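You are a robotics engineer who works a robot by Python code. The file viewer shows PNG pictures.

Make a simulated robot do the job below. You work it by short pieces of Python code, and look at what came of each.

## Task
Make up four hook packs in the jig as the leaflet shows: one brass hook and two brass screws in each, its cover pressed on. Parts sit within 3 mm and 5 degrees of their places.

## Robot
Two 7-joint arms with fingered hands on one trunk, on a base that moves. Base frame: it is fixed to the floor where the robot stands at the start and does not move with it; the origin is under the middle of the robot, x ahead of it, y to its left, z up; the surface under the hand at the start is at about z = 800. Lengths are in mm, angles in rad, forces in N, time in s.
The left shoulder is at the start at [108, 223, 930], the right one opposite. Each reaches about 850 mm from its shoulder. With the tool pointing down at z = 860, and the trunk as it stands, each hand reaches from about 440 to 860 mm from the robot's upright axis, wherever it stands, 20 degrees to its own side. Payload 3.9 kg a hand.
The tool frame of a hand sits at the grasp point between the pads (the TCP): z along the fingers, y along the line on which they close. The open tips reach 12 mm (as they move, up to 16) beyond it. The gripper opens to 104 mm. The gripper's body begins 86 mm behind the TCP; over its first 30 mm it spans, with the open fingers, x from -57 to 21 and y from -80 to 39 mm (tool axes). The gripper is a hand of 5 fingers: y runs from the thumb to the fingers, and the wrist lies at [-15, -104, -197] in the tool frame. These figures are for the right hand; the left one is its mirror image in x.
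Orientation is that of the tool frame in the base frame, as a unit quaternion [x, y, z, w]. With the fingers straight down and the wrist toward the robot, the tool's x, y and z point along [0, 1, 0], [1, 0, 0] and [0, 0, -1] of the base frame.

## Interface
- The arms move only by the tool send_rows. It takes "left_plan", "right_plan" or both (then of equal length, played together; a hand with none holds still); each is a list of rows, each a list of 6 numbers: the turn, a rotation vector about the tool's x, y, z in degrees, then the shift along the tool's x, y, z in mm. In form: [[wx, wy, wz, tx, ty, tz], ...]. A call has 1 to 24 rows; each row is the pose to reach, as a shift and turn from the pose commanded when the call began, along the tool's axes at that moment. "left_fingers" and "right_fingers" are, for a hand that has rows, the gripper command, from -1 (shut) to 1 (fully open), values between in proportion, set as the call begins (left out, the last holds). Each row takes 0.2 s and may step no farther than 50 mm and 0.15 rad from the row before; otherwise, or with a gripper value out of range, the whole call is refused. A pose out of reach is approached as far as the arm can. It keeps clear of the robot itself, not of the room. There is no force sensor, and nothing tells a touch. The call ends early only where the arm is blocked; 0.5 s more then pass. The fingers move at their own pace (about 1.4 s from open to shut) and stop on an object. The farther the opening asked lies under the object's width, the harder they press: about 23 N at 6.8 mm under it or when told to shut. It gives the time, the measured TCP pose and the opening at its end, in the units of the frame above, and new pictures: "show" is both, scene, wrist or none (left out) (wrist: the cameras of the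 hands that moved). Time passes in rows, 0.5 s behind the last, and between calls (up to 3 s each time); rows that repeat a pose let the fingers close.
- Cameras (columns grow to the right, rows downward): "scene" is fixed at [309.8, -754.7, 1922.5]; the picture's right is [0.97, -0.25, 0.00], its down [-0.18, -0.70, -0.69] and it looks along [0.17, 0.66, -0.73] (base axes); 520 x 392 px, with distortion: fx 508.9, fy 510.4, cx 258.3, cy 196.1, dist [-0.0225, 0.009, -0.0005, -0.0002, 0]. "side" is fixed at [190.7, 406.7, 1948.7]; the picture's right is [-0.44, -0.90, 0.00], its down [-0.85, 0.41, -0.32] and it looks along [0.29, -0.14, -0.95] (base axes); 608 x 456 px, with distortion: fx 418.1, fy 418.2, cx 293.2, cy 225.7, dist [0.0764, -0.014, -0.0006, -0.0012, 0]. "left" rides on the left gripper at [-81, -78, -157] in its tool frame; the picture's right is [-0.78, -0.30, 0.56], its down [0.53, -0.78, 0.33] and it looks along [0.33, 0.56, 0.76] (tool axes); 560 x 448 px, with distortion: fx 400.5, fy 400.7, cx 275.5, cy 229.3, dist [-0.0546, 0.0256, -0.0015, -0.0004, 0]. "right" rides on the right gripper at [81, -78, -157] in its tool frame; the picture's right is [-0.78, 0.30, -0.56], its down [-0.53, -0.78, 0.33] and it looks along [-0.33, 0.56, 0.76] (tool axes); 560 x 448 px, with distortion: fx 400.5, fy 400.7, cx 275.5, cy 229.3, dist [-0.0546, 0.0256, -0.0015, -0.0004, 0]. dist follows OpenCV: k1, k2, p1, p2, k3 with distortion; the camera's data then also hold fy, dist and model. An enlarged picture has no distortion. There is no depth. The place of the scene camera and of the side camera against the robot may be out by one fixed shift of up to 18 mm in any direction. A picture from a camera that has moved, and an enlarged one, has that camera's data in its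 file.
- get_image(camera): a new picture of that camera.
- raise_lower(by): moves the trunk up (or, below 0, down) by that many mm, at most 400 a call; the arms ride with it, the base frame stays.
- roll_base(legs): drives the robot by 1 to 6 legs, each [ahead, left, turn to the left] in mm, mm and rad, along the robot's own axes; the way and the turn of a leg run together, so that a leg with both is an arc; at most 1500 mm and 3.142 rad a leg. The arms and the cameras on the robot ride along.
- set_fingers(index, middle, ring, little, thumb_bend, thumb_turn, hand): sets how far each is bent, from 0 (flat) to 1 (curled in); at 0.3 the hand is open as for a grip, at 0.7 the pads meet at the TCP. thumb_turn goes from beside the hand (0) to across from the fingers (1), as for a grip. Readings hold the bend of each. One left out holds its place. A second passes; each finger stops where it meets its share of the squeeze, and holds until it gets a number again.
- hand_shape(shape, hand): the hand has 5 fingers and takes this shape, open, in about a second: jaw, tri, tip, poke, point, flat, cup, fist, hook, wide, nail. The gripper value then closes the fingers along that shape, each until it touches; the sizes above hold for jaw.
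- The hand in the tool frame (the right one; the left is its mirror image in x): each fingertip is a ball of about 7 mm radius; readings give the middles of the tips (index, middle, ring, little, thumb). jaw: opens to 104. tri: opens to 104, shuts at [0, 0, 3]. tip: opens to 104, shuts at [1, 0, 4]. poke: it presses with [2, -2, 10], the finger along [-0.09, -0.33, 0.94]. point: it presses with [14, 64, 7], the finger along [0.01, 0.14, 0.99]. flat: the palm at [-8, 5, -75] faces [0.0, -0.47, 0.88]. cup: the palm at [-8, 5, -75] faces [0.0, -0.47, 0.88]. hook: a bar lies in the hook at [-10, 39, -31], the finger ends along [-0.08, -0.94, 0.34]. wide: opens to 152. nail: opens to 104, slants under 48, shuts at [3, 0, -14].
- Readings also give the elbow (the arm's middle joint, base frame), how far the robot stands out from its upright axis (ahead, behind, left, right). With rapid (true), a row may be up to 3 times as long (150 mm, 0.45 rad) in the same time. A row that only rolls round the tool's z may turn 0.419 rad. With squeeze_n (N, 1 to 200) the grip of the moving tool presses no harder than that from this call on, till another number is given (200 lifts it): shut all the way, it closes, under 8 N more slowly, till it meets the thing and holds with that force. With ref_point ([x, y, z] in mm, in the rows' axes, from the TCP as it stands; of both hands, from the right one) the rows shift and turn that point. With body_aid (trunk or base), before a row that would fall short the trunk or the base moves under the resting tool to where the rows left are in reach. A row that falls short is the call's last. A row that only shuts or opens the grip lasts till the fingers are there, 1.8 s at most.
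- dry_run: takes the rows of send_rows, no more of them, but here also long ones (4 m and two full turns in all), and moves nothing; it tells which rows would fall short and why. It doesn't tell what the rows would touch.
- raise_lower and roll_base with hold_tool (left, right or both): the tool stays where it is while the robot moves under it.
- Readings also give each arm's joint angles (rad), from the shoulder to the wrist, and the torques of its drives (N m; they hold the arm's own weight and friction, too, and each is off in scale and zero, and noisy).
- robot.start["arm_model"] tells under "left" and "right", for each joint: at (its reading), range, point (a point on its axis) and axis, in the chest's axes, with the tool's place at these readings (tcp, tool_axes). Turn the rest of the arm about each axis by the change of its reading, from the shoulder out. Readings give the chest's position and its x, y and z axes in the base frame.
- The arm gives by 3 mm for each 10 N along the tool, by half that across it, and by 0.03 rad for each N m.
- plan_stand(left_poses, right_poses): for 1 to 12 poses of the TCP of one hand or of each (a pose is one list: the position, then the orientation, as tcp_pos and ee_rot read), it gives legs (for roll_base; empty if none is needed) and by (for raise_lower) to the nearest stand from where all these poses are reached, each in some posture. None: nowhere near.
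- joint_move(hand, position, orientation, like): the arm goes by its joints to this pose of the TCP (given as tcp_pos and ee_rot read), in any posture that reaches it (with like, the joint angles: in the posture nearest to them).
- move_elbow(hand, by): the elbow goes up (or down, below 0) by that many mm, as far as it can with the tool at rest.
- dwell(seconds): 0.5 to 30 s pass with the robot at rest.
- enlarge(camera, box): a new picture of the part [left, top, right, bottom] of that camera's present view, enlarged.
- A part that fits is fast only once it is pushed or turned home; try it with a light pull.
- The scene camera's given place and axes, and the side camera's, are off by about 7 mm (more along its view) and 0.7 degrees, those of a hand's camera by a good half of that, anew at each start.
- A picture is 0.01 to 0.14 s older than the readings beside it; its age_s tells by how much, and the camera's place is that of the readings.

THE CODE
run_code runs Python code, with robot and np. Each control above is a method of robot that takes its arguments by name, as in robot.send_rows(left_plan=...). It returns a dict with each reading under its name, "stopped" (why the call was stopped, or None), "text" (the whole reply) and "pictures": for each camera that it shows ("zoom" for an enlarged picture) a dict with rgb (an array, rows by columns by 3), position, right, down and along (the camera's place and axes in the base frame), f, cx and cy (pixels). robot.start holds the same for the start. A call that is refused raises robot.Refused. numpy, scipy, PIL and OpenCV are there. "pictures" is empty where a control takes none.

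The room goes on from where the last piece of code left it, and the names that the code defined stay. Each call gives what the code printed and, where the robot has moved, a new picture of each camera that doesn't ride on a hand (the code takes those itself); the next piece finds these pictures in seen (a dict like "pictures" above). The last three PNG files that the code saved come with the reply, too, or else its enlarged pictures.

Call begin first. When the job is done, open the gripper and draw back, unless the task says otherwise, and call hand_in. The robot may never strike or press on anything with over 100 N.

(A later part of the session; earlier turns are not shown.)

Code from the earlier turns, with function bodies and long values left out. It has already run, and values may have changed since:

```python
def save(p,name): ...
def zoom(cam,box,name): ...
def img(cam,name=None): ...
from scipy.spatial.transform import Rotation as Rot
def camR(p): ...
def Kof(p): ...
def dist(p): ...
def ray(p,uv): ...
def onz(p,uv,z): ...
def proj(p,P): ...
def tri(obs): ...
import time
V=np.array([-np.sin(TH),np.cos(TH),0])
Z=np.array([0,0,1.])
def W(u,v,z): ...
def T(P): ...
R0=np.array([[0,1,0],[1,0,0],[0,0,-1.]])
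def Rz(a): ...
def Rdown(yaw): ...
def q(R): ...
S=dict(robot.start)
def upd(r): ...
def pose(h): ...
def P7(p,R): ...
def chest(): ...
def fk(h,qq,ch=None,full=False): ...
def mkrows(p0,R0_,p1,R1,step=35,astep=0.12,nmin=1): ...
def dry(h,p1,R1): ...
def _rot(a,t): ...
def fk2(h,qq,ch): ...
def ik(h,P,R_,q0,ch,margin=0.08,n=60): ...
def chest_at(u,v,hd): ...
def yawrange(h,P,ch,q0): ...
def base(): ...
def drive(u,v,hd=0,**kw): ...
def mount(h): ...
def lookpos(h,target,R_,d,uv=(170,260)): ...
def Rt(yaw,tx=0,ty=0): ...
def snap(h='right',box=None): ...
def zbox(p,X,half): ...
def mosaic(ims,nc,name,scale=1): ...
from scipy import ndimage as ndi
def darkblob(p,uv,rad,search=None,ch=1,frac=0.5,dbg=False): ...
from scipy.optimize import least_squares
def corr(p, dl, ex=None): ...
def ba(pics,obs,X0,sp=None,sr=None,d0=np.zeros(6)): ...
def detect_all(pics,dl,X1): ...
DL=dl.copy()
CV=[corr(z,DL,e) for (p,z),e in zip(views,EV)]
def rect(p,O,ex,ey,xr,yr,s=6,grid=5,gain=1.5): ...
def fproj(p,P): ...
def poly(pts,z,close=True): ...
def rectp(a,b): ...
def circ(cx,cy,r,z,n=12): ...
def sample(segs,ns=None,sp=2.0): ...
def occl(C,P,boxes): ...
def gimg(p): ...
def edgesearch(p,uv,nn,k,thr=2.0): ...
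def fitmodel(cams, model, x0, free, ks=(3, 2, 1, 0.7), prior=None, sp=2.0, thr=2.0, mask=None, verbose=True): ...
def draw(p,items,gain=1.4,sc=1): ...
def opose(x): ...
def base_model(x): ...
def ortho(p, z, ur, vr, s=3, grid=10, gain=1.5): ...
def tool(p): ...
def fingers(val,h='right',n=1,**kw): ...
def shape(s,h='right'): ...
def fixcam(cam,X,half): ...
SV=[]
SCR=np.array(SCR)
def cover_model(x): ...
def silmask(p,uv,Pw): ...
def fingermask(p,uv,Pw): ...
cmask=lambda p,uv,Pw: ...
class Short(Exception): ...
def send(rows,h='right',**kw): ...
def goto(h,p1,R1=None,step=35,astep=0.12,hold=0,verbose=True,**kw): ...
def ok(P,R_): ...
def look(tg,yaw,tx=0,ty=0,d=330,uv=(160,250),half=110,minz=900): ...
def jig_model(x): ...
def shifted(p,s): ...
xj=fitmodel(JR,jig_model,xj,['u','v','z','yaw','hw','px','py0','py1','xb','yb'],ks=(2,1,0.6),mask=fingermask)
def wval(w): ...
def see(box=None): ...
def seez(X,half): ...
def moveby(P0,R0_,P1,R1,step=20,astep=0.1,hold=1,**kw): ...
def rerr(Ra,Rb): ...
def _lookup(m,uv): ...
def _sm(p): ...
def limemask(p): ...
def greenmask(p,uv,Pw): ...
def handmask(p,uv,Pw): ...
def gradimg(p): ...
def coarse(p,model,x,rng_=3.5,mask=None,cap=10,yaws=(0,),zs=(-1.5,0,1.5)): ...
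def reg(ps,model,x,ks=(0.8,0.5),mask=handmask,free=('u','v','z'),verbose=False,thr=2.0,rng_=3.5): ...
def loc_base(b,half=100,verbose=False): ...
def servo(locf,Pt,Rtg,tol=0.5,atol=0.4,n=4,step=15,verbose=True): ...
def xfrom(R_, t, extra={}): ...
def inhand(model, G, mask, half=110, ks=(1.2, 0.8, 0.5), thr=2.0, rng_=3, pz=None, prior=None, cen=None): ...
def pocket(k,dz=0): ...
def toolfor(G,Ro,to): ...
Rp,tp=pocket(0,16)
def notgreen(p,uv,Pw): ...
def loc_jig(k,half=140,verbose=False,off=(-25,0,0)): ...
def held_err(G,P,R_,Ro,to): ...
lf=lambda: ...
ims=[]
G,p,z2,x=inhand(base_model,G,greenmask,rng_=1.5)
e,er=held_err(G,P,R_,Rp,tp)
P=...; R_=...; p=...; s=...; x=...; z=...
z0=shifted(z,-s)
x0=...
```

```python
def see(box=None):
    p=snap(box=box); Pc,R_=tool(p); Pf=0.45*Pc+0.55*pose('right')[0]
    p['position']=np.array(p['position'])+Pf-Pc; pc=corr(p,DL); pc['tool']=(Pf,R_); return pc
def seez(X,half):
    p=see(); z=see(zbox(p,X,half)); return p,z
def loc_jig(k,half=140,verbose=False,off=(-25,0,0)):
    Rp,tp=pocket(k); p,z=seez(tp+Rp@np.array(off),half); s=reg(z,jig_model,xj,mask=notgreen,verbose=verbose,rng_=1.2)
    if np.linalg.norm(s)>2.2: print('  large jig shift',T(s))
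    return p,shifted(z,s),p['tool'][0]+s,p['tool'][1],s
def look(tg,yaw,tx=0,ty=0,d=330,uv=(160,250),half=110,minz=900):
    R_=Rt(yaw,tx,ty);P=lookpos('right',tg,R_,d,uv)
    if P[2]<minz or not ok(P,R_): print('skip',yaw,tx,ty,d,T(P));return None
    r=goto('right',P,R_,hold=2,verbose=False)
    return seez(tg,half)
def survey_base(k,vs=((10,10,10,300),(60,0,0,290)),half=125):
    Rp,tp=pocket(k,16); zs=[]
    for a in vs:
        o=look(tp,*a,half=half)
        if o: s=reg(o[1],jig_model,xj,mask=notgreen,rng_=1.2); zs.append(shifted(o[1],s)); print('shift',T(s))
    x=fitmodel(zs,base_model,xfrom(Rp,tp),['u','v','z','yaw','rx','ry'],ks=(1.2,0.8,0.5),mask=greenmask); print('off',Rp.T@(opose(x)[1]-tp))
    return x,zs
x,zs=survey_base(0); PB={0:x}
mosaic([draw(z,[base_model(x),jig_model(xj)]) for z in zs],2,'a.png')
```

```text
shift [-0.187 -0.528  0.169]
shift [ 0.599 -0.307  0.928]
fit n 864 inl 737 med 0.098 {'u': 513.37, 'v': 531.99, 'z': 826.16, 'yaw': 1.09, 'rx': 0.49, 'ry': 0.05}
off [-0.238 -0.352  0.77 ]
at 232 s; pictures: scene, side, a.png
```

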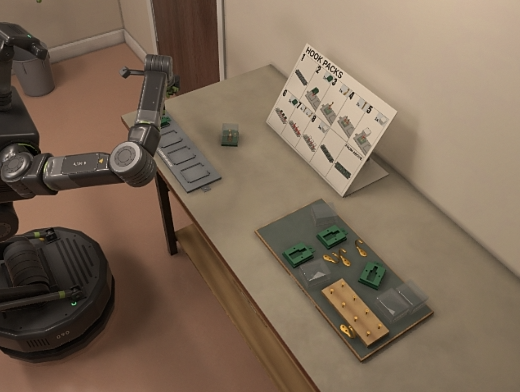

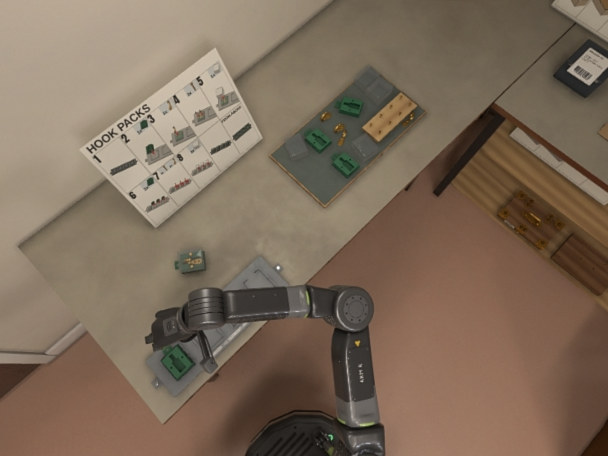

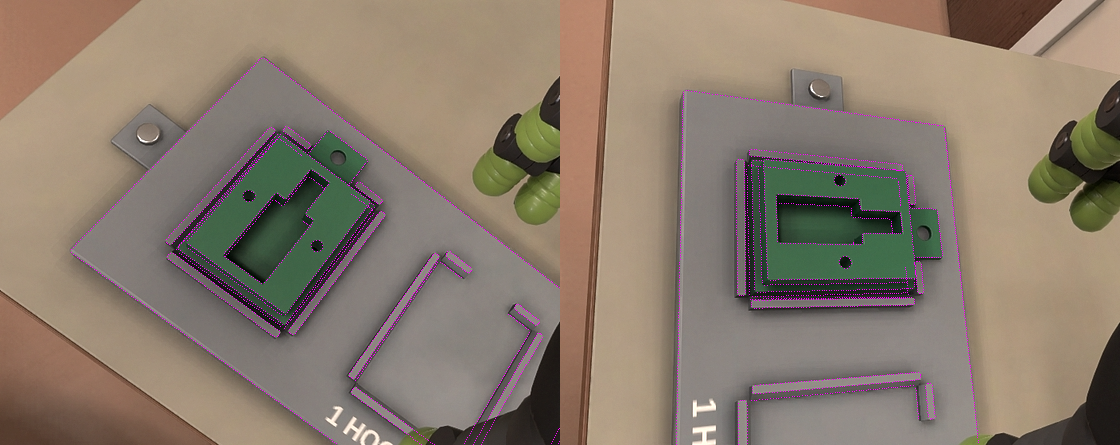

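```python
HD=dict(cy=18,cz=17,R=15.3,bw=3.0,bt=1.6,by=13.3,bz=31.8,br=3.6,pz=1.6,hz=2.5,hr=2.2,w0=3.6,w1=6.0,w2=7.7,w3=8.3,w4=7.9,w5=6.6,w6=4.8,w7=3.4,y0=-13.5)
def hook_for(C):
    def hook_model(x):
        d=dict(HD);d.update(x); R_,t=opose(d); c=R_.T@(np.array(C)-t)
        ys=[-12.3,-10,-6,-1,3,7,11,15]; ws=[d['w%d'%i] for i in range(8)]
        out=[(w,y) for w,y in zip(ws,ys)][::-1]+[(0,d['y0'])]+[(-w,y) for w,y in zip(ws,ys)]
        segs=poly(out,d['pz'],False)+circ(0,6,d['hr'],d['hz'],10)+circ(0,-6,d['hr'],d['hz'],10)
        B=np.array([0,d['by'],d['bz']]); v=(B-c)/np.linalg.norm(B-c); e1=np.cross(v,[0,1,0]);e1/=np.linalg.norm(e1);e2=np.cross(v,e1)
        pts=[B+d['br']*1.015*(np.cos(a)*e1+np.sin(a)*e2) for a in np.radians(np.linspace(-40,220,11))]
        segs+=list(zip(pts[:-1],pts[1:]))
        for sg in(1,-1):
            pts=[]
            for a in np.radians(np.linspace(-80,85,16)):
                rad=np.array([0,np.cos(a),np.sin(a)]); cc=np.array([0,d['cy'],d['cz']])+d['R']*rad; v=cc-c
                n=sg*np.array([v@rad,-v[0]]);n/=np.linalg.norm(n)   # (x, radial)
                k=np.hypot(d['bw']*n[0],d['bt']*n[1]); pts.append(cc+np.array([1,0,0])*d['bw']**2*n[0]/k+rad*d['bt']**2*n[1]/k)
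            segs+=list(zip(pts[:-1],pts[1:]))
        return segs,[],R_,t
    return hook_model
def goldm(p):
    g=_sm(p); return (g[...,0]>g[...,1]*1.12)&((g[...,0]-g[...,2])>0.56*g[...,0])&(g[...,0]>45)
def goldmask(p,uv,Pw):
    if '_om' not in p:
        p['_om']=ndi.binary_dilation(ndi.binary_opening(goldm(p)),iterations=max(3,int(p['f']/250)))&~ndi.binary_dilation(limemask(p),iterations=3)
    return _lookup(p['_om'],uv)
def fitmulti(cams,mk,x0,free,ks=(1.2,0.8,0.5),mask=None,sp=2.0,thr=2.0,prior=None,verbose=True):
    x=dict(x0)
    for kmm in ks:
        M=[]
        for p in cams:
            model=mk(p['position']); segs,boxes,R_,t=model(x); P,D,ns=sample(segs,sp=sp)
            C=R_.T@(np.array(p['position'])-t); Pw=P@R_.T+t; uv=fproj(p,Pw); d2=fproj(p,Pw+D@R_.T*0.5)-uv; nn=np.stack([-d2[:,1],d2[:,0]],1);nn/=np.linalg.norm(nn,axis=1)[:,None]+1e-9
            H,Wd=p['rgb'].shape[:2]; pxmm=p['f']/np.linalg.norm(C)
            vis=(uv[:,0]>3)&(uv[:,0]<Wd-4)&(uv[:,1]>3)&(uv[:,1]<H-4)
            if mask is not None: vis&=mask(p,uv,Pw)
            idx=np.where(vis)[0]
            if len(idx)==0: continue
            off,ok_,st=edgesearch(p,uv[idx],nn[idx],max(2,np.ceil(kmm*pxmm)),thr); idx=idx[ok_]
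            M.append((p,model,ns,idx,uv[idx]+nn[idx]*off[ok_,None],nn[idx],pxmm,np.sqrt(np.minimum(st[ok_]/8,1))))
        def res(v):
            xx=dict(x);xx.update(zip(free,v));out=[]
            for p,model,ns,idx,m,nn,pxmm,w in M:
                segs,_,R_,t=model(xx); Pw=sample(segs,ns)[0][idx]@R_.T+t; out.append(((fproj(p,Pw)-m)*nn).sum(1)/pxmm*w)
            if prior: out.append(np.array([(xx[k]-x0[k])/s*0.2 for k,s in prior.items() if k in free]))
            return np.concatenate(out)
        s=least_squares(res,[x[k] for k in free],loss='cauchy',f_scale=max(0.15,kmm*0.25),max_nfev=12)
        x.update(zip(free,map(float,s.x)))
    if verbose: print('fit n',len(s.fun),'inl',int((abs(s.fun)<0.25).sum()),'med %.3f'%np.median(abs(s.fun)),{k:round(x[k],2) for k in free})
    return x
t0=time.time()
sub=[CV[i] for i in(0,1,2,4,6,8,9,15,19,21,23,25)]
xh=fitmulti(sub,hook_for,dict(HD,u=760.65,v=-265.57,z=812,yaw=90.6),list(HD),ks=(1,0.6),mask=goldmask)
print(time.time()-t0)
HD.update({k:xh[k] for k in HD})
HOOKS={'H1':dict(u=760.65,v=-265.57,z=812,yaw=90.6)}
HOOKS['H2']=fitmulti(sub,hook_for,dict(u=702.7,v=-266.15,z=812,yaw=90.6),['u','v','yaw'],mask=goldmask)
HOOKS['H3']=fitmulti(sub,hook_for,dict(u=668.2,v=-228.1,z=812,yaw=-67),['u','v','yaw'],ks=(2,1,0.6),mask=goldmask)
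a=onz(SV[2][1],(326,307),814.5);b_=onz(SV[2][1],(355,306),814.5);c=T((a+b_)/2);print(c)
HOOKS['H4']=fitmulti([z for p,z in SV],hook_for,dict(u=c[0],v=c[1],z=812,yaw=-90),['u','v','yaw'],ks=(2,1,0.6),mask=goldmask)
def crop(p,X,half,items,sc=3,gain=1.3):
    uv=fproj(p,X)[0]; im=draw(p,items,sc=sc,gain=gain); x0,y0=((uv-half)*sc).astype(int); im=np.pad(im,((600,600),(600,600),(0,0))); return im[y0+600:y0+600+2*half*sc,x0+600:x0+600+2*half*sc]
mosaic([crop(p,opose(HOOKS[k])[1]+opose(HOOKS[k])[0]@[0,10,10],70,[hook_for(p['position'])(HOOKS[k])]) for k,p in[('H1',CV[0]),('H1',CV[21]),('H2',CV[2]),('H2',CV[4]),('H3',CV[0]),('H3',CV[6]),('H4',SV[0][1]),('H4',SV[5][1])]],4,'a.png')
```

```text
fit n 1035 inl 731 med 0.136 {'cy': 18.61, 'cz': 16.59, 'R': 14.65, 'bw': 2.84, 'bt': 1.58, 'by': 13.29, 'bz': 31.8, 'br': 3.43, 'pz': 1.65, 'hz': 2.7, 'hr': 2.29, 'w0': 3.48, 'w1': 6.37, 'w2': 7.72, 'w3': 8.33, 'w4': 7.97, 'w5': 6.6, 'w6': 5.1, 'w7': 3.53, 'y0': -13.47}
9.372431993484497
fit n 1008 inl 686 med 0.143 {'u': 702.69, 'v': -266.18, 'yaw': 90.48}
fit n 976 inl 644 med 0.155 {'u': 668.11, 'v': -228.29, 'yaw': -68.96}
[ 573.678 -416.472  814.5  ]
fit n 470 inl 231 med 0.259 {'u': 573.65, 'v': -417.75, 'yaw': -91.1}
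at 232 s; pictures: a.png
```

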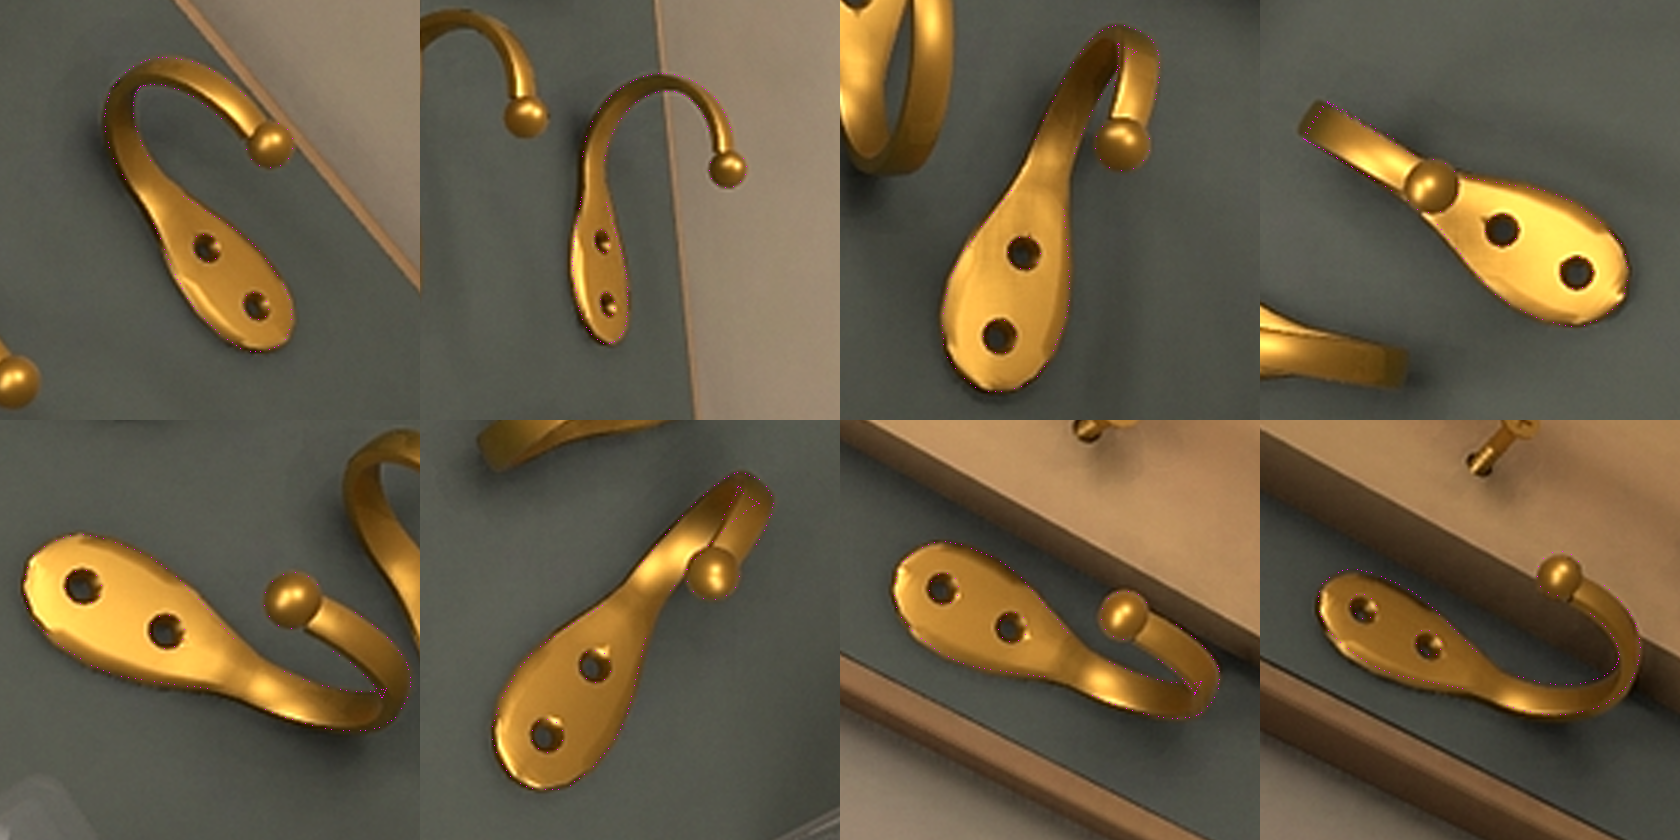

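```python
def travel(z=930,yaw=0,ahead=560,side=-90):
    b_=base(); P,R_=pose('right')
    if P[2]<z-15: goto('right',np.r_[P[:2],z],R_,verbose=False)
    goto('right',W(b_[0]+ahead,b_[1]+side,z),Rdown(yaw),verbose=False)
travel(); shape('tip'); fingers(wval(16))
drive(30,-340)
hk=HOOKS['H4']; Rh,th=opose(hk); PIN=np.array([0,19.5,31.2])
Rg=Rdown(hk['yaw']+90); Pg=th+Rh@PIN-Rg@np.array([0.3,0,3.5])
goto('right',Pg+Z*30,Rg,hold=2)
def loc_hook(hk,half=70,verbose=False):
    Rh,th=opose(hk); p,z=seez(th+Rh@[0,10,12],half); s=reg(z,hook_for(z['position']),hk,mask=goldmask,verbose=verbose,rng_=2); return p,shifted(z,s),p['tool'][0]+s,p['tool'][1],s
p,z,P,R_,s=loc_hook(hk,verbose=True)
x=fitmodel([z],hook_for(z['position']),hk,['u','v','yaw'],ks=(0.8,0.5),mask=goldmask); print(T(s),S['right_gripper_width'],S['right_fingertips'])
mosaic([draw(p,[]),draw(z,[hook_for(z['position'])(x)])],2,'a.png')
```

```text
base [  30.051 -334.35     0.048]
right at [ 572.298 -437.881  876.4  ] err [-0.969 -0.333 -0.3  ] rot err [-0.044 -0.252  0.187] w 13.6
fit n 82 inl 60 med 0.159 {'u': 572.47, 'v': -416.81, 'z': 814.74}
fit n 80 inl 62 med 0.135 {'u': 573.59, 'v': -417.73, 'yaw': -90.68}
[ 1.182 -0.938 -2.736] 13.6 [[0.1, 15.7, 4.1], [-9.0, -4.4, -47.2], [-24.8, -7.1, -55.1], [-37.1, -7.8, -61.8], [-0.5, -16.0, 3.7]]
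at 243 s; pictures: scene, side, a.png
```

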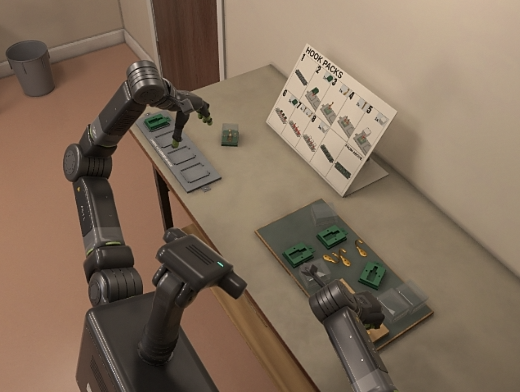

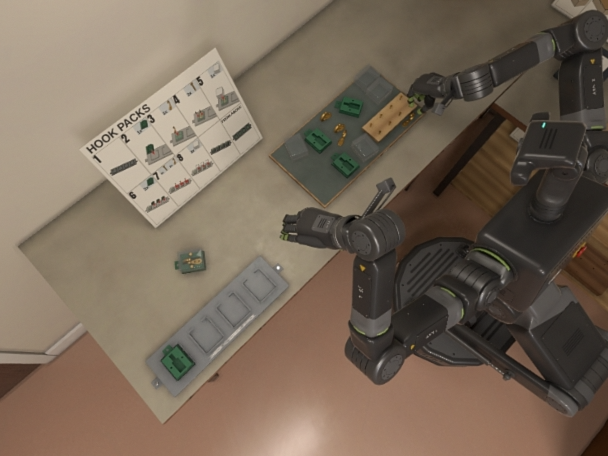

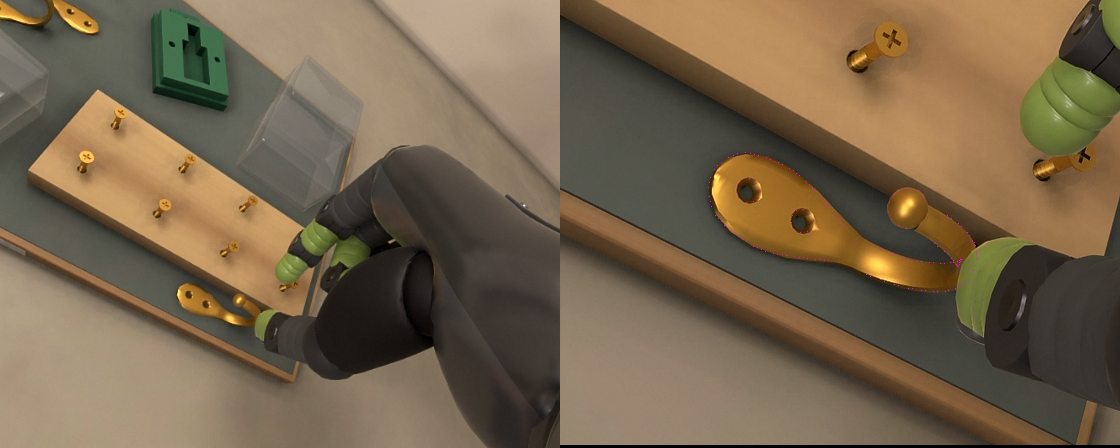

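```python
def loc_hook(hk,half=70,verbose=False):
    Rh,th=opose(hk); p,z=seez(th+Rh@[0,10,12],half); m=hook_for(z['position'])
    x=coarse(z,m,hk,2.5,goldmask,zs=(0,)); o,d=np.array(z['position']),opose(x)[1]-np.array(z['position']); c=T(o+d*(hk['z']-o[2])/d[2]); x.update(u=c[0],v=c[1],z=c[2])
    x=fitmodel([z],m,x,['u','v','yaw'],ks=(0.8,0.5),mask=goldmask,verbose=verbose); s=th-opose(x)[1]; p['x']=x
    return p,shifted(z,s),p['tool'][0]+s,p['tool'][1],s
lf=lambda: loc_hook(hk)
p,z,P,R_,s=servo(lf,Pg+Z*12,Rg,n=2); print(p['x'])
p,z,P,R_,s=servo(lf,Pg,Rg,step=5,n=3); print(p['x'])
G=(R_.T@Rh,R_.T@(th-P)); za=draw(z,[hook_for(z['position'])(hk)])
fingers(-1,n=1,squeeze_n=6); print(S['right_gripper_width'],S['right_fingertips'])
send([[0]*6]*3); print(S['right_gripper_width'],S['right_fingertips'])
p,z=seez(th+Rh@[0,10,12],70)
mosaic([za,draw(shifted(z,s),[hook_for(z['position'])(hk)])],2,'a.png')
```

```text
servo it 2 err [-0.663  0.633  0.57 ] [ 0.078 -0.244 -0.144] shift [1.139 0.072 0.   ]
{'u': 572.5087541982539, 'v': -417.8238169704786, 'z': np.float64(812.0), 'yaw': -90.3563198884009}
servo it 1 err [-0.184 -0.002  0.223] [ 0.059 -0.328 -0.231] shift [-0.002 -0.003  0.   ]
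{'u': 573.6494507430789, 'v': -417.74892099591324, 'z': np.float64(812.0), 'yaw': -90.54672030096845}
0.0 [[0.6, 7.0, 5.4], [-9.0, -4.0, -52.8], [-24.8, -7.2, -58.7], [-35.1, -8.0, -65.4], [0.3, -7.4, 3.5]]
0.0 [[0.6, 7.0, 5.4], [-8.6, -3.9, -54.0], [-25.1, -6.1, -61.0], [-36.0, -6.6, -66.7], [-0.3, -8.6, 2.5]]
at 248 s; pictures: scene, side, a.png
```

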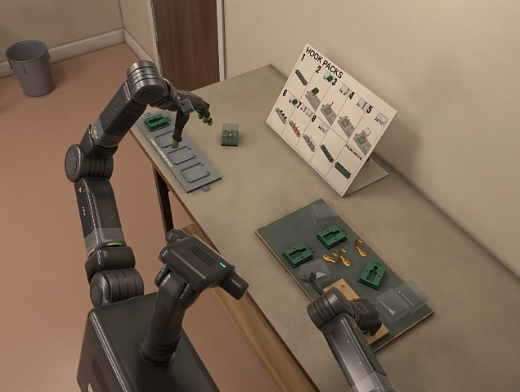

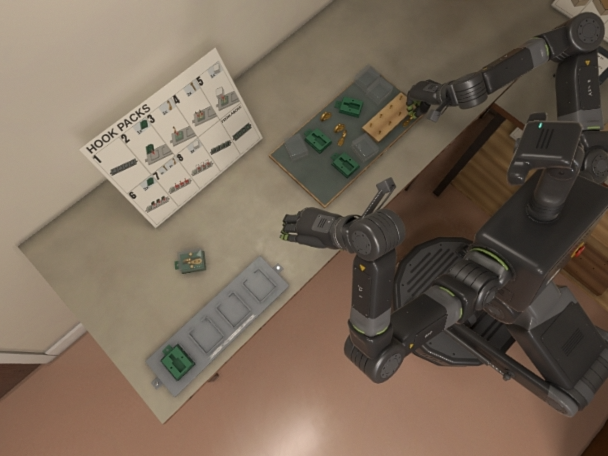

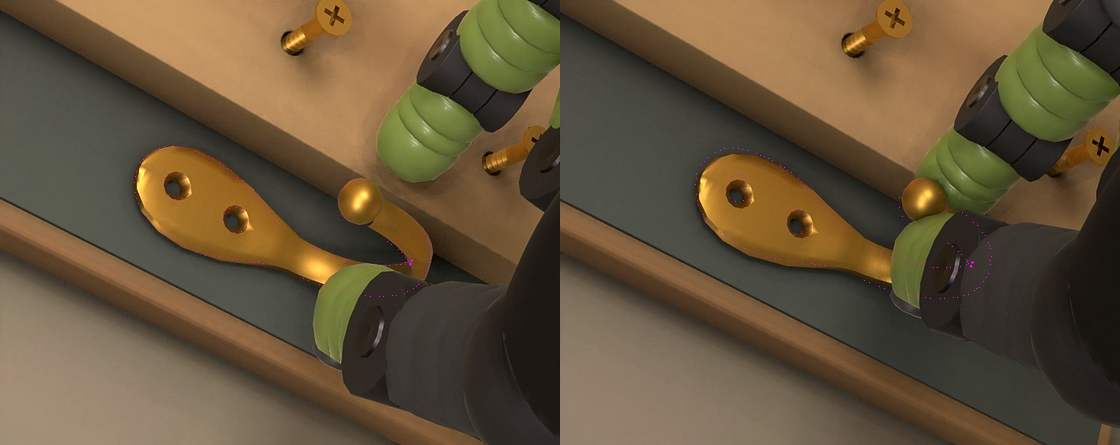

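```python
send([[0,0,0,0,0,-d] for d in(2,5,10,16,24,32,40,50,50)])
def inhand_hook(G,half=60,rng_=3,yaws=(0,),ks=(1.5,1,0.6),prior=dict(u=1.5,v=1.5,z=1.5,rx=15,ry=15,yaw=15)):
    P,R_=pose('right'); p,z=seez(P+R_@(G[1]+G[0]@np.array([0,6,12])),half)
    return inhand(hook_for(z['position']),G,goldmask,pz=(p,z),rng_=rng_,ks=ks,prior=prior)
G0=G
G,p,z,x=inhand_hook(G); print('pinch point in tool',G[1]+G[0]@PIN,S['right_fingertips'])
mosaic([draw(p,[]),draw(z,[hook_for(z['position'])(x)])],2,'a.png')
```

```text
fit n 63 inl 47 med 0.108 {'u': 572.2, 'v': -417.89, 'z': 864.39, 'yaw': -87.17, 'rx': 1.37, 'ry': 3.03}
in hand t [18.59  -1.293 33.279] change [-1.176 -1.198 -1.667] [-3.109 -1.284 -3.872]
pinch point in tool [-0.165 -1.451  1.626] [[0.6, 7.0, 5.4], [-8.6, -3.9, -54.0], [-25.1, -6.1, -61.0], [-36.0, -6.6, -66.7], [-0.3, -8.6, 2.5]]
at 250 s; pictures: scene, side, a.png
```

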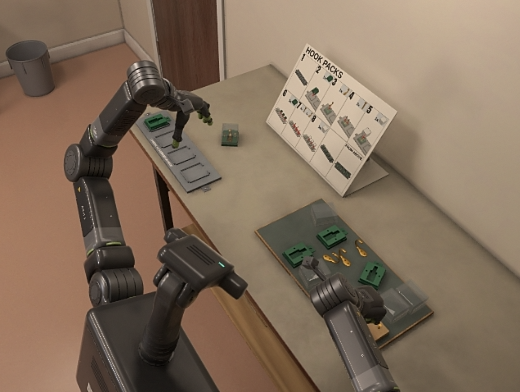

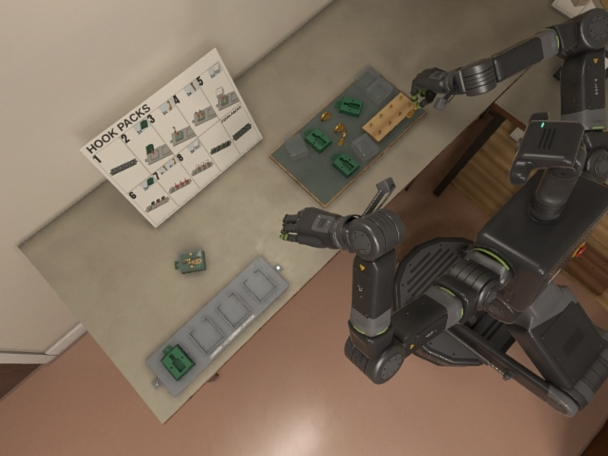

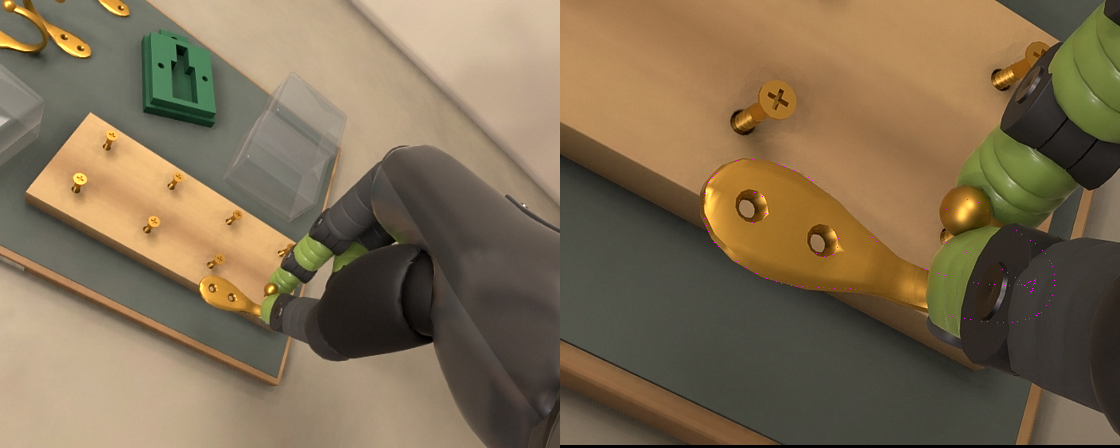

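```python
def origin_at(model,o):
    o=np.array(o,float)
    def m(x):
        segs,boxes,R_,t=model(x); return segs,boxes,R_,t-R_@o
    return m
def inhand_hook(G,half=60,rng_=2,ks=(1.5,1,0.6),zpin=3.5,pz=None,verbose=True):
    P,R_=pose('right'); p,z=pz or seez(P+R_@(G[1]+G[0]@np.array([0,6,12])),half)
    P,R_=p['tool']; pin=G[1]+G[0]@PIN; pin[2]=zpin
    def model(x):  # pose given in tool frame
        Ro=Rot.from_rotvec(np.radians([x['a'],x['b'],x['c']])).as_matrix()@G[0]
        xx=xfrom2(R_@Ro,P+R_@(np.array([x['px'],x['py'],x['pz_']])-Ro@PIN)); return hook_for(z['position'])(xx)
    x0=dict(a=0,b=0,c=0,px=pin[0],py=pin[1],pz_=pin[2])
    x=fitmodel([z],model,x0,['a','b','c','px','py'],ks=ks,mask=goldmask,verbose=verbose)
    Ro=Rot.from_rotvec(np.radians([x['a'],x['b'],x['c']])).as_matrix()@G[0]; G2=(Ro,np.array([x['px'],x['py'],x['pz_']])-Ro@PIN)
    return G2,p,z,model(x)
def xfrom2(R_,t):
    M=Rz(-18+90)@R_; a=Rot.from_matrix(M).as_euler('xyz',degrees=True); tt=T(t)
    return dict(u=tt[0],v=tt[1],z=tt[2],yaw=a[2],rx=a[0],ry=a[1])
print(np.abs(opose(xfrom2(G[0]@Rz(33)@R0,th))[0]-G[0]@Rz(33)@R0).max())
xfrom=lambda R_,t: xfrom2(R_,t)
G,p,z,m=inhand_hook(G); print(G[1])
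goto('right',pose('right')[0]+Z*30,None)
goto('right',W(580,-400,925),Rdown(0),step=25)
drive(-40,560)
HPOS=np.array([0,-11.0,-10.0])
Rb,tb=opose(dict(PB[0],rx=0,ry=0)); Pt,Rg=toolfor(G,Rb,tb+Rb@HPOS)
print(T(Pt),dry('right',Pt+Z*40,Rg))
goto('right',Pt+Z*45,Rg,hold=2,step=25,astep=0.1)
G,p,z,m=inhand_hook(G); print(G[1])
mosaic([draw(p,[base_model(PB[0])]),draw(z,[m])],2,'a.png')
```

```text
4.440892098500626e-16
fit n 53 inl 39 med 0.122 {'a': -0.38, 'b': 0.55, 'c': -0.24, 'px': -1.01, 'py': -0.82}
[18.052 -0.534 34.969]
right at [ 572.324 -437.154  927.3  ] err [-0.373 -0.825 -0.2  ] rot err [0.068 0.092 0.   ] w 0.0
right at [ 581.035 -401.606  924.6  ] err [ 1.035 -1.606 -0.4  ] rot err [-0.253  0.042 -0.021] w 0.0
base [-42.526 561.314   0.507]
[520.965 533.223 850.825] every row is in reach
right fingertips at the last pose, as now bent (base frame): [[328.0, 676.0, 886.0], [340.0, 671.0, 944.0], [356.0, 673.0, 951.0], [367.0, 676.0, 956.0], [332.0, 661.0, 888.0]]
right at [520.514 534.723 895.9  ] err [-0.45   1.501  0.075] rot err [ 0.069 -0.044  0.06 ] w 0.0
fit n 23 inl 19 med 0.122 {'a': -0.38, 'b': 1.48, 'c': -2.18, 'px': -1.11, 'py': 0.73}
[18.761  0.48  34.465]
at 261 s; pictures: scene, side, a.png
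```

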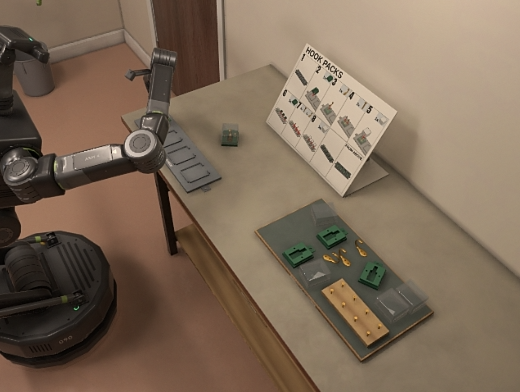

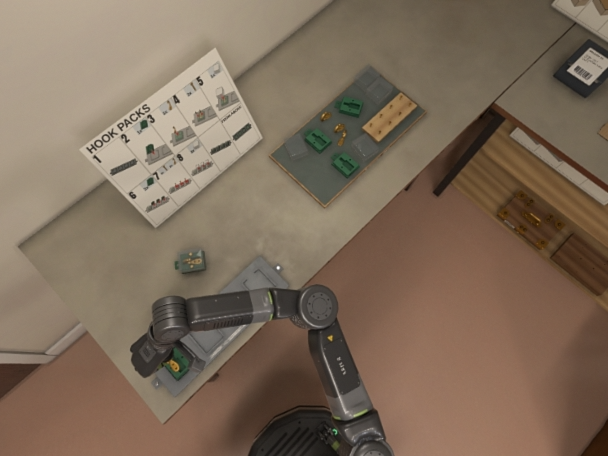

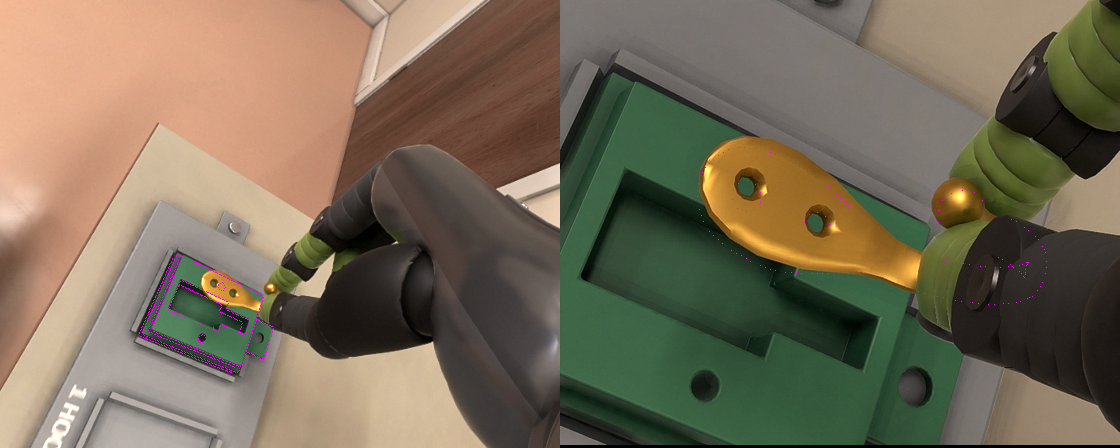

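```python
def inhand_hook(G,half=60,ks=(1,0.6),zpin=3.5,pz=None,verbose=True):
    P,R_=pose('right'); p,z=pz or seez(P+R_@(G[1]+G[0]@np.array([0,6,12])),half)
    P,R_=p['tool']; pin=G[1]+G[0]@PIN; pin[2]=zpin; hm=hook_for(z['position'])
    def mk(x):
        Ro=Rot.from_rotvec(np.radians([x['a'],x['b'],x['c']])).as_matrix()@G[0]; return Ro,np.array([x['px'],x['py'],x['pz_']])-Ro@PIN
    def model(x):
        Ro,t=mk(x); return hm(xfrom2(R_@Ro,P+R_@t))
    x0=dict(a=0,b=0,c=0,px=pin[0],py=pin[1],pz_=pin[2])
    gm=ndi.binary_opening(goldm(z)); pxmm=z['f']/200
    sdf=(ndi.distance_transform_edt(~gm)-ndi.distance_transform_edt(gm)).astype(np.float32)/pxmm
    hmask=~_hm_img(z)
    segs=model(x0)[0]; Pm=sample(segs[:16],sp=2)[0]; Pb=np.array([[0,HD['by'],HD['bz']]]); Pband=np.array([[0,HD['cy']+HD['R']*np.cos(a),HD['cz']+HD['R']*np.sin(a)] for a in np.radians(np.linspace(-80,60,10))])
    def res(v):
        Ro,t=mk(dict(x0,a=v[0],b=v[1],c=v[2],px=v[3],py=v[4])); out=[]
        for Q,tv,w in((Pm,0,1),(Pb,-3.0,3),(Pband,-1.8,1)):
            uv=fproj(z,(Q@Ro.T+t)@R_.T+P); d=ndi.map_coordinates(sdf,[uv[:,1],uv[:,0]],order=1,mode='nearest')-tv
            if tv: d=np.maximum(d,0)
            out.append(np.where(_lookup(hmask,uv),d*w,0.3))
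        out.append([(v[3]-0.0)/1.5,(v[4]+0.5)/1.5]); return np.concatenate(out)
    best=None
    for a in(0,-8,8):
        for b_ in(0,-8,8):
            s=least_squares(res,[a,b_,0,pin[0],pin[1]],loss='soft_l1',f_scale=0.5,diff_step=None,x_scale=[2,2,2,1,1],max_nfev=25)
            if best is None or s.cost<best.cost: best=s
    x0.update(zip(['a','b','c','px','py'],best.x))
    x=fitmodel([z],model,x0,['a','b','c','px','py'],ks=ks,mask=goldmask,verbose=verbose)
    return mk(x),p,z,model(x)
def _hm_img(p):
    g=_sm(p); dk=(g.max(2)<72)&(g[...,1]<g[...,0]*1.02+1)&~goldm(p); dk=ndi.binary_opening(dk,iterations=max(3,int(p['f']/200)))
    return ndi.binary_dilation(dk|limemask(p),iterations=3)
def gtxt(G): return 't',G[1],'rot',np.degrees(Rot.from_matrix(G[0]@G0[0].T).as_rotvec())
G,p,z,m=inhand_hook(G); print(gtxt(G),S['right_fingertips']); a1=draw(z,[m])
upd(robot.dwell(seconds=3))
G,p,z,m=inhand_hook(G); print(gtxt(G),S['right_fingertips'])
mosaic([a1,draw(z,[m])],2,'a.png')
```

```text
fit n 55 inl 37 med 0.161 {'a': -2.63, 'b': -1.01, 'c': 3.35, 'px': -0.52, 'py': -0.11}
('t', array([18.736,  2.213, 34.763]), 'rot', array([-6.542, -0.471, -2.92 ])) [[0.9, 7.4, 3.8], [-8.6, -3.9, -54.0], [-25.1, -6.1, -61.0], [-35.8, -6.9, -65.7], [-0.3, -8.6, 2.5]]
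fit n 52 inl 36 med 0.146 {'a': 0.05, 'b': 0.22, 'c': 0.68, 'px': -0.59, 'py': -0.42}
('t', array([18.766,  2.114, 34.69 ]), 'rot', array([-6.496, -0.286, -2.227])) [[0.9, 7.4, 3.8], [-8.6, -3.9, -54.0], [-25.1, -6.1, -61.0], [-35.8, -6.9, -65.7], [-0.3, -8.6, 2.5]]
at 264 s; pictures: scene, side, a.png
```

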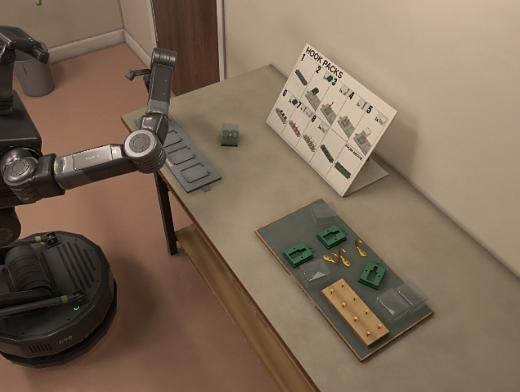

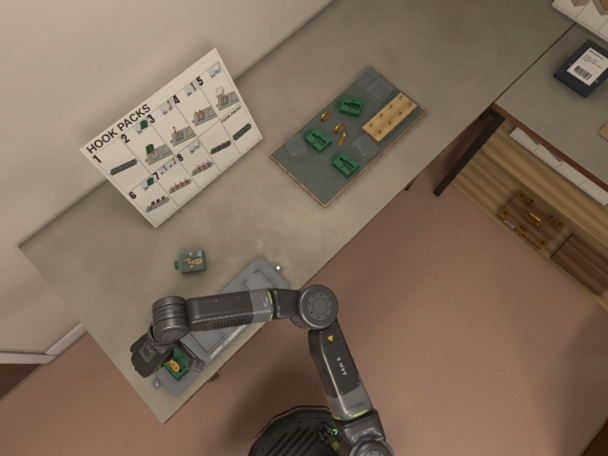

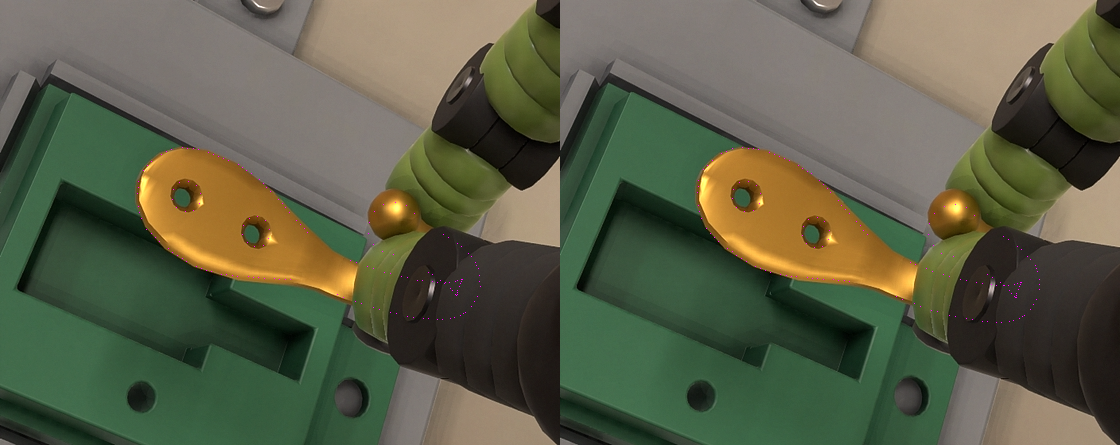

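```python
PB[0]=dict(PB[0],rx=0,ry=0); Rb,tb=opose(PB[0]); tH=tb+Rb@HPOS
lf=lambda: loc_base(PB[0],half=105)
ims=[]
for h in(22,13,6):
    Pt,Rg=toolfor(G,Rb,tH+Z*h); p,z,P,R_,s=servo(lf,Pt,Rg,step=6,n=3,atol=0.8)
    G,p,z2,m=inhand_hook(G,verbose=False); e,er=held_err(G,P,R_,Rb,tH); print(h,e,er,gtxt(G))
    ims.append(draw(shifted(z2,s),[base_model(PB[0]),hook_for(z2['position'])(xfrom(R_@G[0],P+R_@G[1]))]))
    if h<15 and (abs(e[:2]).max()>1.0 or abs(er[2])>2.5): break
mosaic(ims,3,'a.png')
```

```text
servo it 3 err [-0.325  0.243  0.413] [-0.035  0.143 -0.119] shift [ 0.319 -1.66  -0.274]
22 [-0.316 -0.596 23.083] [-1.613  2.423  1.008] ('t', array([18.96 ,  2.085, 34.069]), 'rot', array([-8.909,  1.183, -3.442]))
servo it 1 err [-0.088 -0.418 -0.083] [-0.04  -0.113  0.102] shift [ 1.325 -1.822  0.875]
13 [ 0.064  0.454 11.84 ] [ 3.836  1.94  -0.948] ('t', array([18.532,  2.675, 35.046]), 'rot', array([-10.997,  -2.393,  -2.104]))
servo it 1 err [-0.262  0.014 -0.315] [-0.328 -0.224 -0.155] shift [0.633 0.024 0.434]
6 [0.108 0.293 5.66 ] [-0.202 -1.058 -0.066] ('t', array([18.102,  2.703, 34.991]), 'rot', array([-10.259,  -1.999,  -2.216]))
at 268 s; pictures: scene, side, a.png
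```

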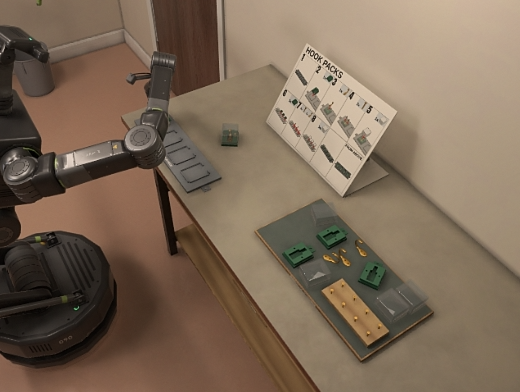

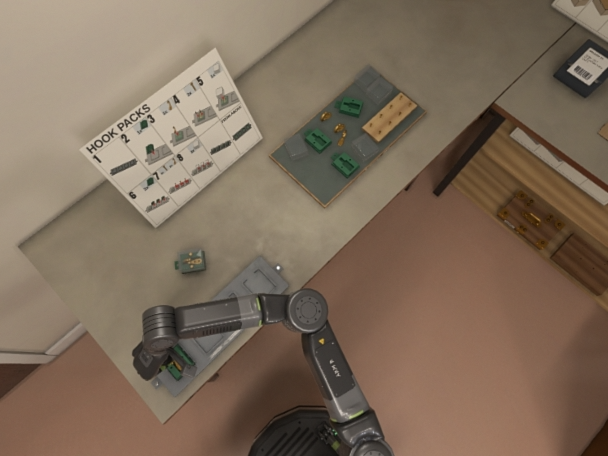

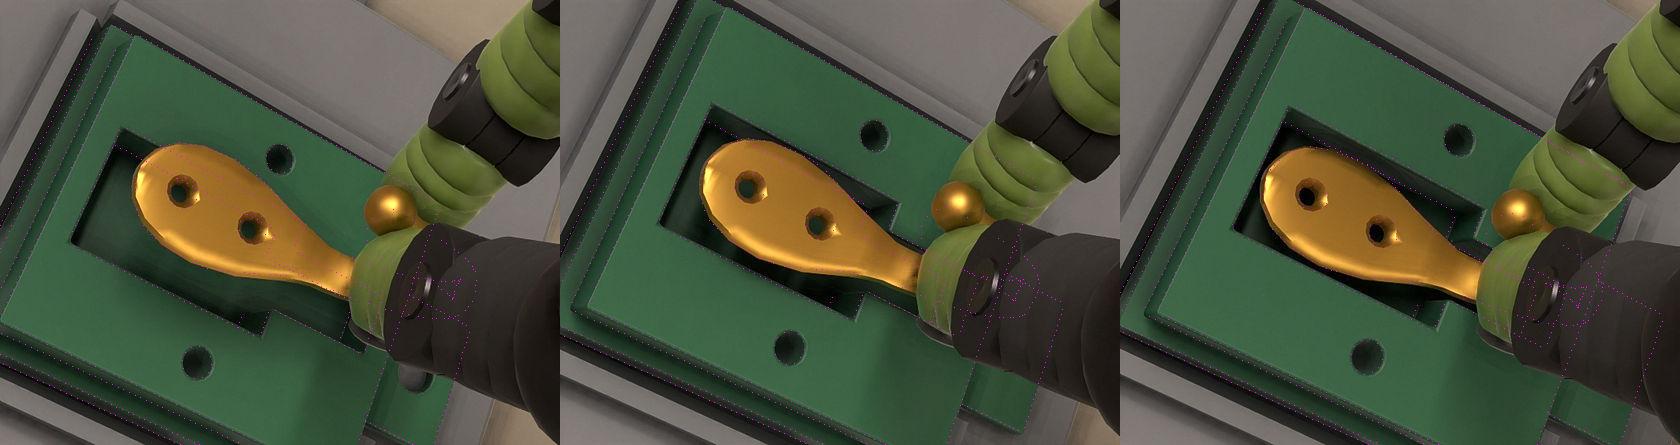

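```python
moveby(P,R_,P-Z*5.6,R_,step=2,hold=2)
p,z,P,R_,s=lf(); G,p,z2,m=inhand_hook(G,verbose=False); e,er=held_err(G,P,R_,Rb,tH); print(e,er,gtxt(G))
fingers(wval(16),n=1); send([[0]*6]*2); print(S['right_gripper_width'])
def up(ds):
    R_=pose('right')[1]; send([[0,0,0,*map(float,R_.T@(Z*d))] for d in ds])
up((3,8,15,25,40,55,55))
def survey_hook(k,vs=((60,0,0,270),(10,10,10,280))):
    Rb,tb=opose(PB[k]); zs=[]
    for a in vs:
        o=look(tb,*a,half=80,minz=885)
        if o: s=reg(o[1],base_model,PB[k],mask=greenmask,rng_=2); zs.append(shifted(o[1],s))
    x=fitmulti(zs,hook_for,xfrom(Rb,tb+Rb@HPOS),['u','v','z','yaw','rx','ry'],ks=(2,1.2,0.6),mask=goldmask); Ro,to=opose(x)
    print('hook off',Rb.T@(to-tb)-HPOS,np.degrees(Rot.from_matrix(Rb.T@Ro).as_rotvec()))
    return x,zs
x,zs=survey_hook(0); PH={0:x}
mosaic([draw(z,[hook_for(z['position'])(x)]) for z in zs],2,'a.png')
```

```text
[0.799 0.738 0.495] [ 0.418 -0.519 -0.041] ('t', array([18.17 ,  2.845, 35.182]), 'rot', array([-10.689,  -2.722,  -2.254]))
16.0
fit n 157 inl 91 med 0.181 {'u': 503.29, 'v': 532.81, 'z': 815.89, 'yaw': 1.98, 'rx': 0.65, 'ry': -0.08}
hook off [-1.012  0.933 -0.272] [ 0.648 -0.077  0.891]
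at 276 s; pictures: scene, side, a.png
```

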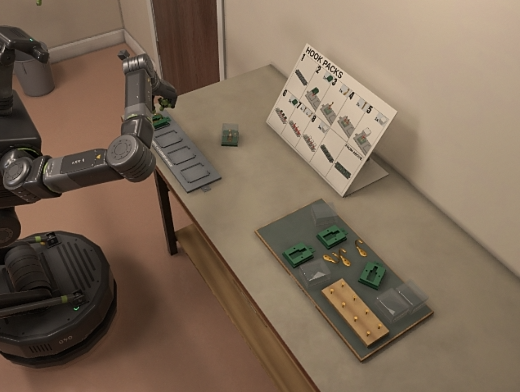

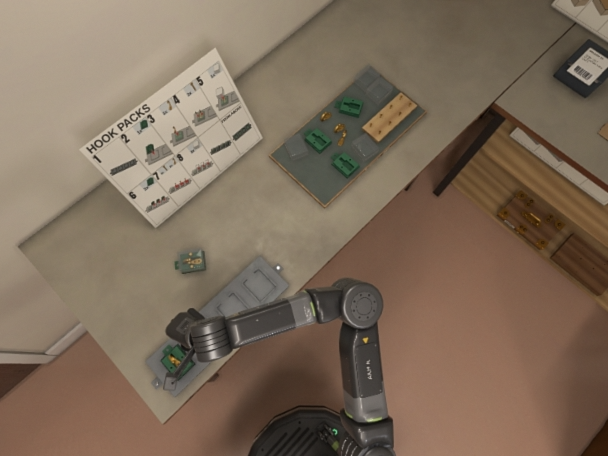

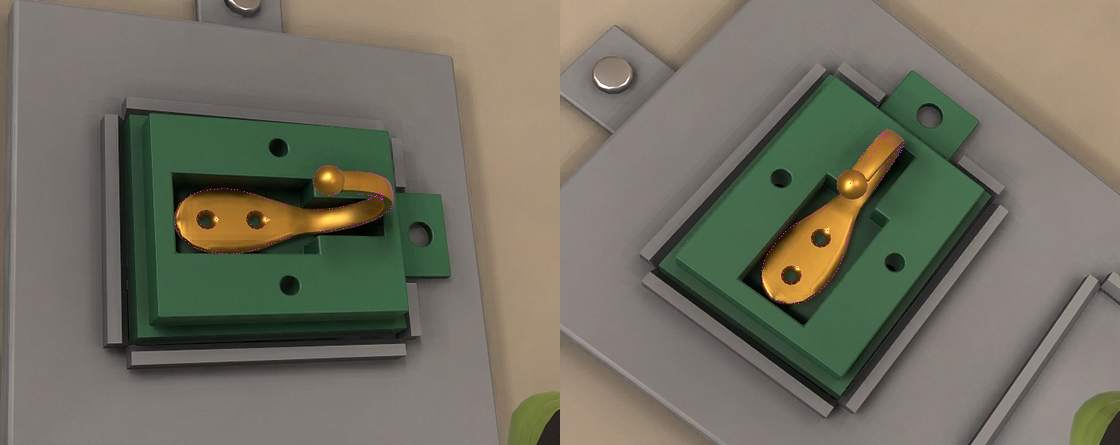

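```python
KD=dict(a=88.3,b=33.7,sx=45.8,sy=18,hh=12.3,hr=3.8)
def block_model(x):
    d=dict(KD);d.update(x); segs=poly(rectp(d['a'],d['b']),0)
    for j in d.get('screws',range(8)):
        segs+=circ((j//2-1.5)*d['sx'],d['sy']*(1 if j%2==0 else -1),d['hr'],d['hh'],12)
    return (segs,[])+opose(d)
SZ_=[z for p,z in SV]
xk=fitmodel(SZ_,block_model,dict(KD,u=620.6,v=-394.8,z=826.8,yaw=0.6),['u','v','z','yaw','a','b'],ks=(1.5,1),mask=handmask)
for it in range(3):
    sh=np.array([reg(z,block_model,xk,rng_=1.5) for z in SZ_]); sh-=sh.mean(0)
    KR=[shifted(z,s) for z,s in zip(SZ_,sh)]
    xk=fitmodel(KR,block_model,xk,['u','v','z','yaw']+list(KD),ks=(0.8,0.5),mask=handmask)
def screwpos(j):
    R_,t=opose(xk); return t+R_@np.array([(j//2-1.5)*xk['sx'],xk['sy']*(1 if j%2==0 else -1),xk['hh']])
print(np.array([T(screwpos(j)) for j in range(8)])-SCR)
travel(); fingers(wval(16))
drive(40,-260)
J=1; Rg=Rt(0.6,0,-12); print('down in tool',Rg.T@-Z)
TIPC=np.array([0.3,-0.3,3.6])
Pg=screwpos(J)-Z*2.5-Rg@TIPC
goto('right',Pg+Z*25,Rg,hold=2)
xk['screws']=list(range(8))
def loc_block(j,half=110,verbose=False):
    p,z=seez(screwpos(j)+V*15-Z*8,half); s=reg(z,block_model,xk,verbose=verbose,rng_=1.5); return p,shifted(z,s),p['tool'][0]+s,p['tool'][1],s
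p,z,P,R_,s=loc_block(J,verbose=True); print(T(s))
mosaic([draw(p,[]),draw(z,[block_model(xk)])],2,'a.png')
```

```text
fit n 551 inl 211 med 0.380 {'u': 621.06, 'v': -394.42, 'z': 826.63, 'yaw': 0.65, 'a': 90.16, 'b': 34.78}
fit n 608 inl 413 med 0.129 {'u': 620.66, 'v': -394.51, 'z': 768.36, 'yaw': 0.61, 'a': 133.87, 'b': -17.88, 'sx': 45.94, 'sy': 17.96, 'hh': 71.82, 'hr': 3.48}
fit n 609 inl 539 med 0.055 {'u': 620.85, 'v': -394.75, 'z': 768.01, 'yaw': 0.59, 'a': 134.78, 'b': -17.5, 'sx': 45.94, 'sy': 17.97, 'hh': 71.59, 'hr': 3.47}
fit n 610 inl 537 med 0.053 {'u': 620.94, 'v': -394.76, 'z': 768.05, 'yaw': 0.59, 'a': 134.71, 'b': -17.52, 'sx': 45.94, 'sy': 17.97, 'hh': 71.46, 'hr': 3.47}
[[ 0.306  0.285  0.215]
 [ 0.389  0.248  0.299]
 [ 0.14  -0.04   0.775]
 [ 0.343  0.202 -0.079]
 [ 0.358 -0.06   0.417]
 [ 0.212 -0.018  0.619]
 [ 0.4   -0.244 -0.582]
 [ 0.143 -0.191  0.358]]
base [  38.218 -277.176    0.85 ]
down in tool [0.208 0.    0.978]
right at [ 604.301 -325.469  866.   ] err [1.75  0.115 0.408] rot err [0.006 0.406 0.017] w 16.0
fit n 29 inl 20 med 0.076 {'u': 622.02, 'v': -394.49, 'z': 768.84}
[-1.075 -0.266 -0.794]
at 284 s; pictures: scene, side, a.png
```

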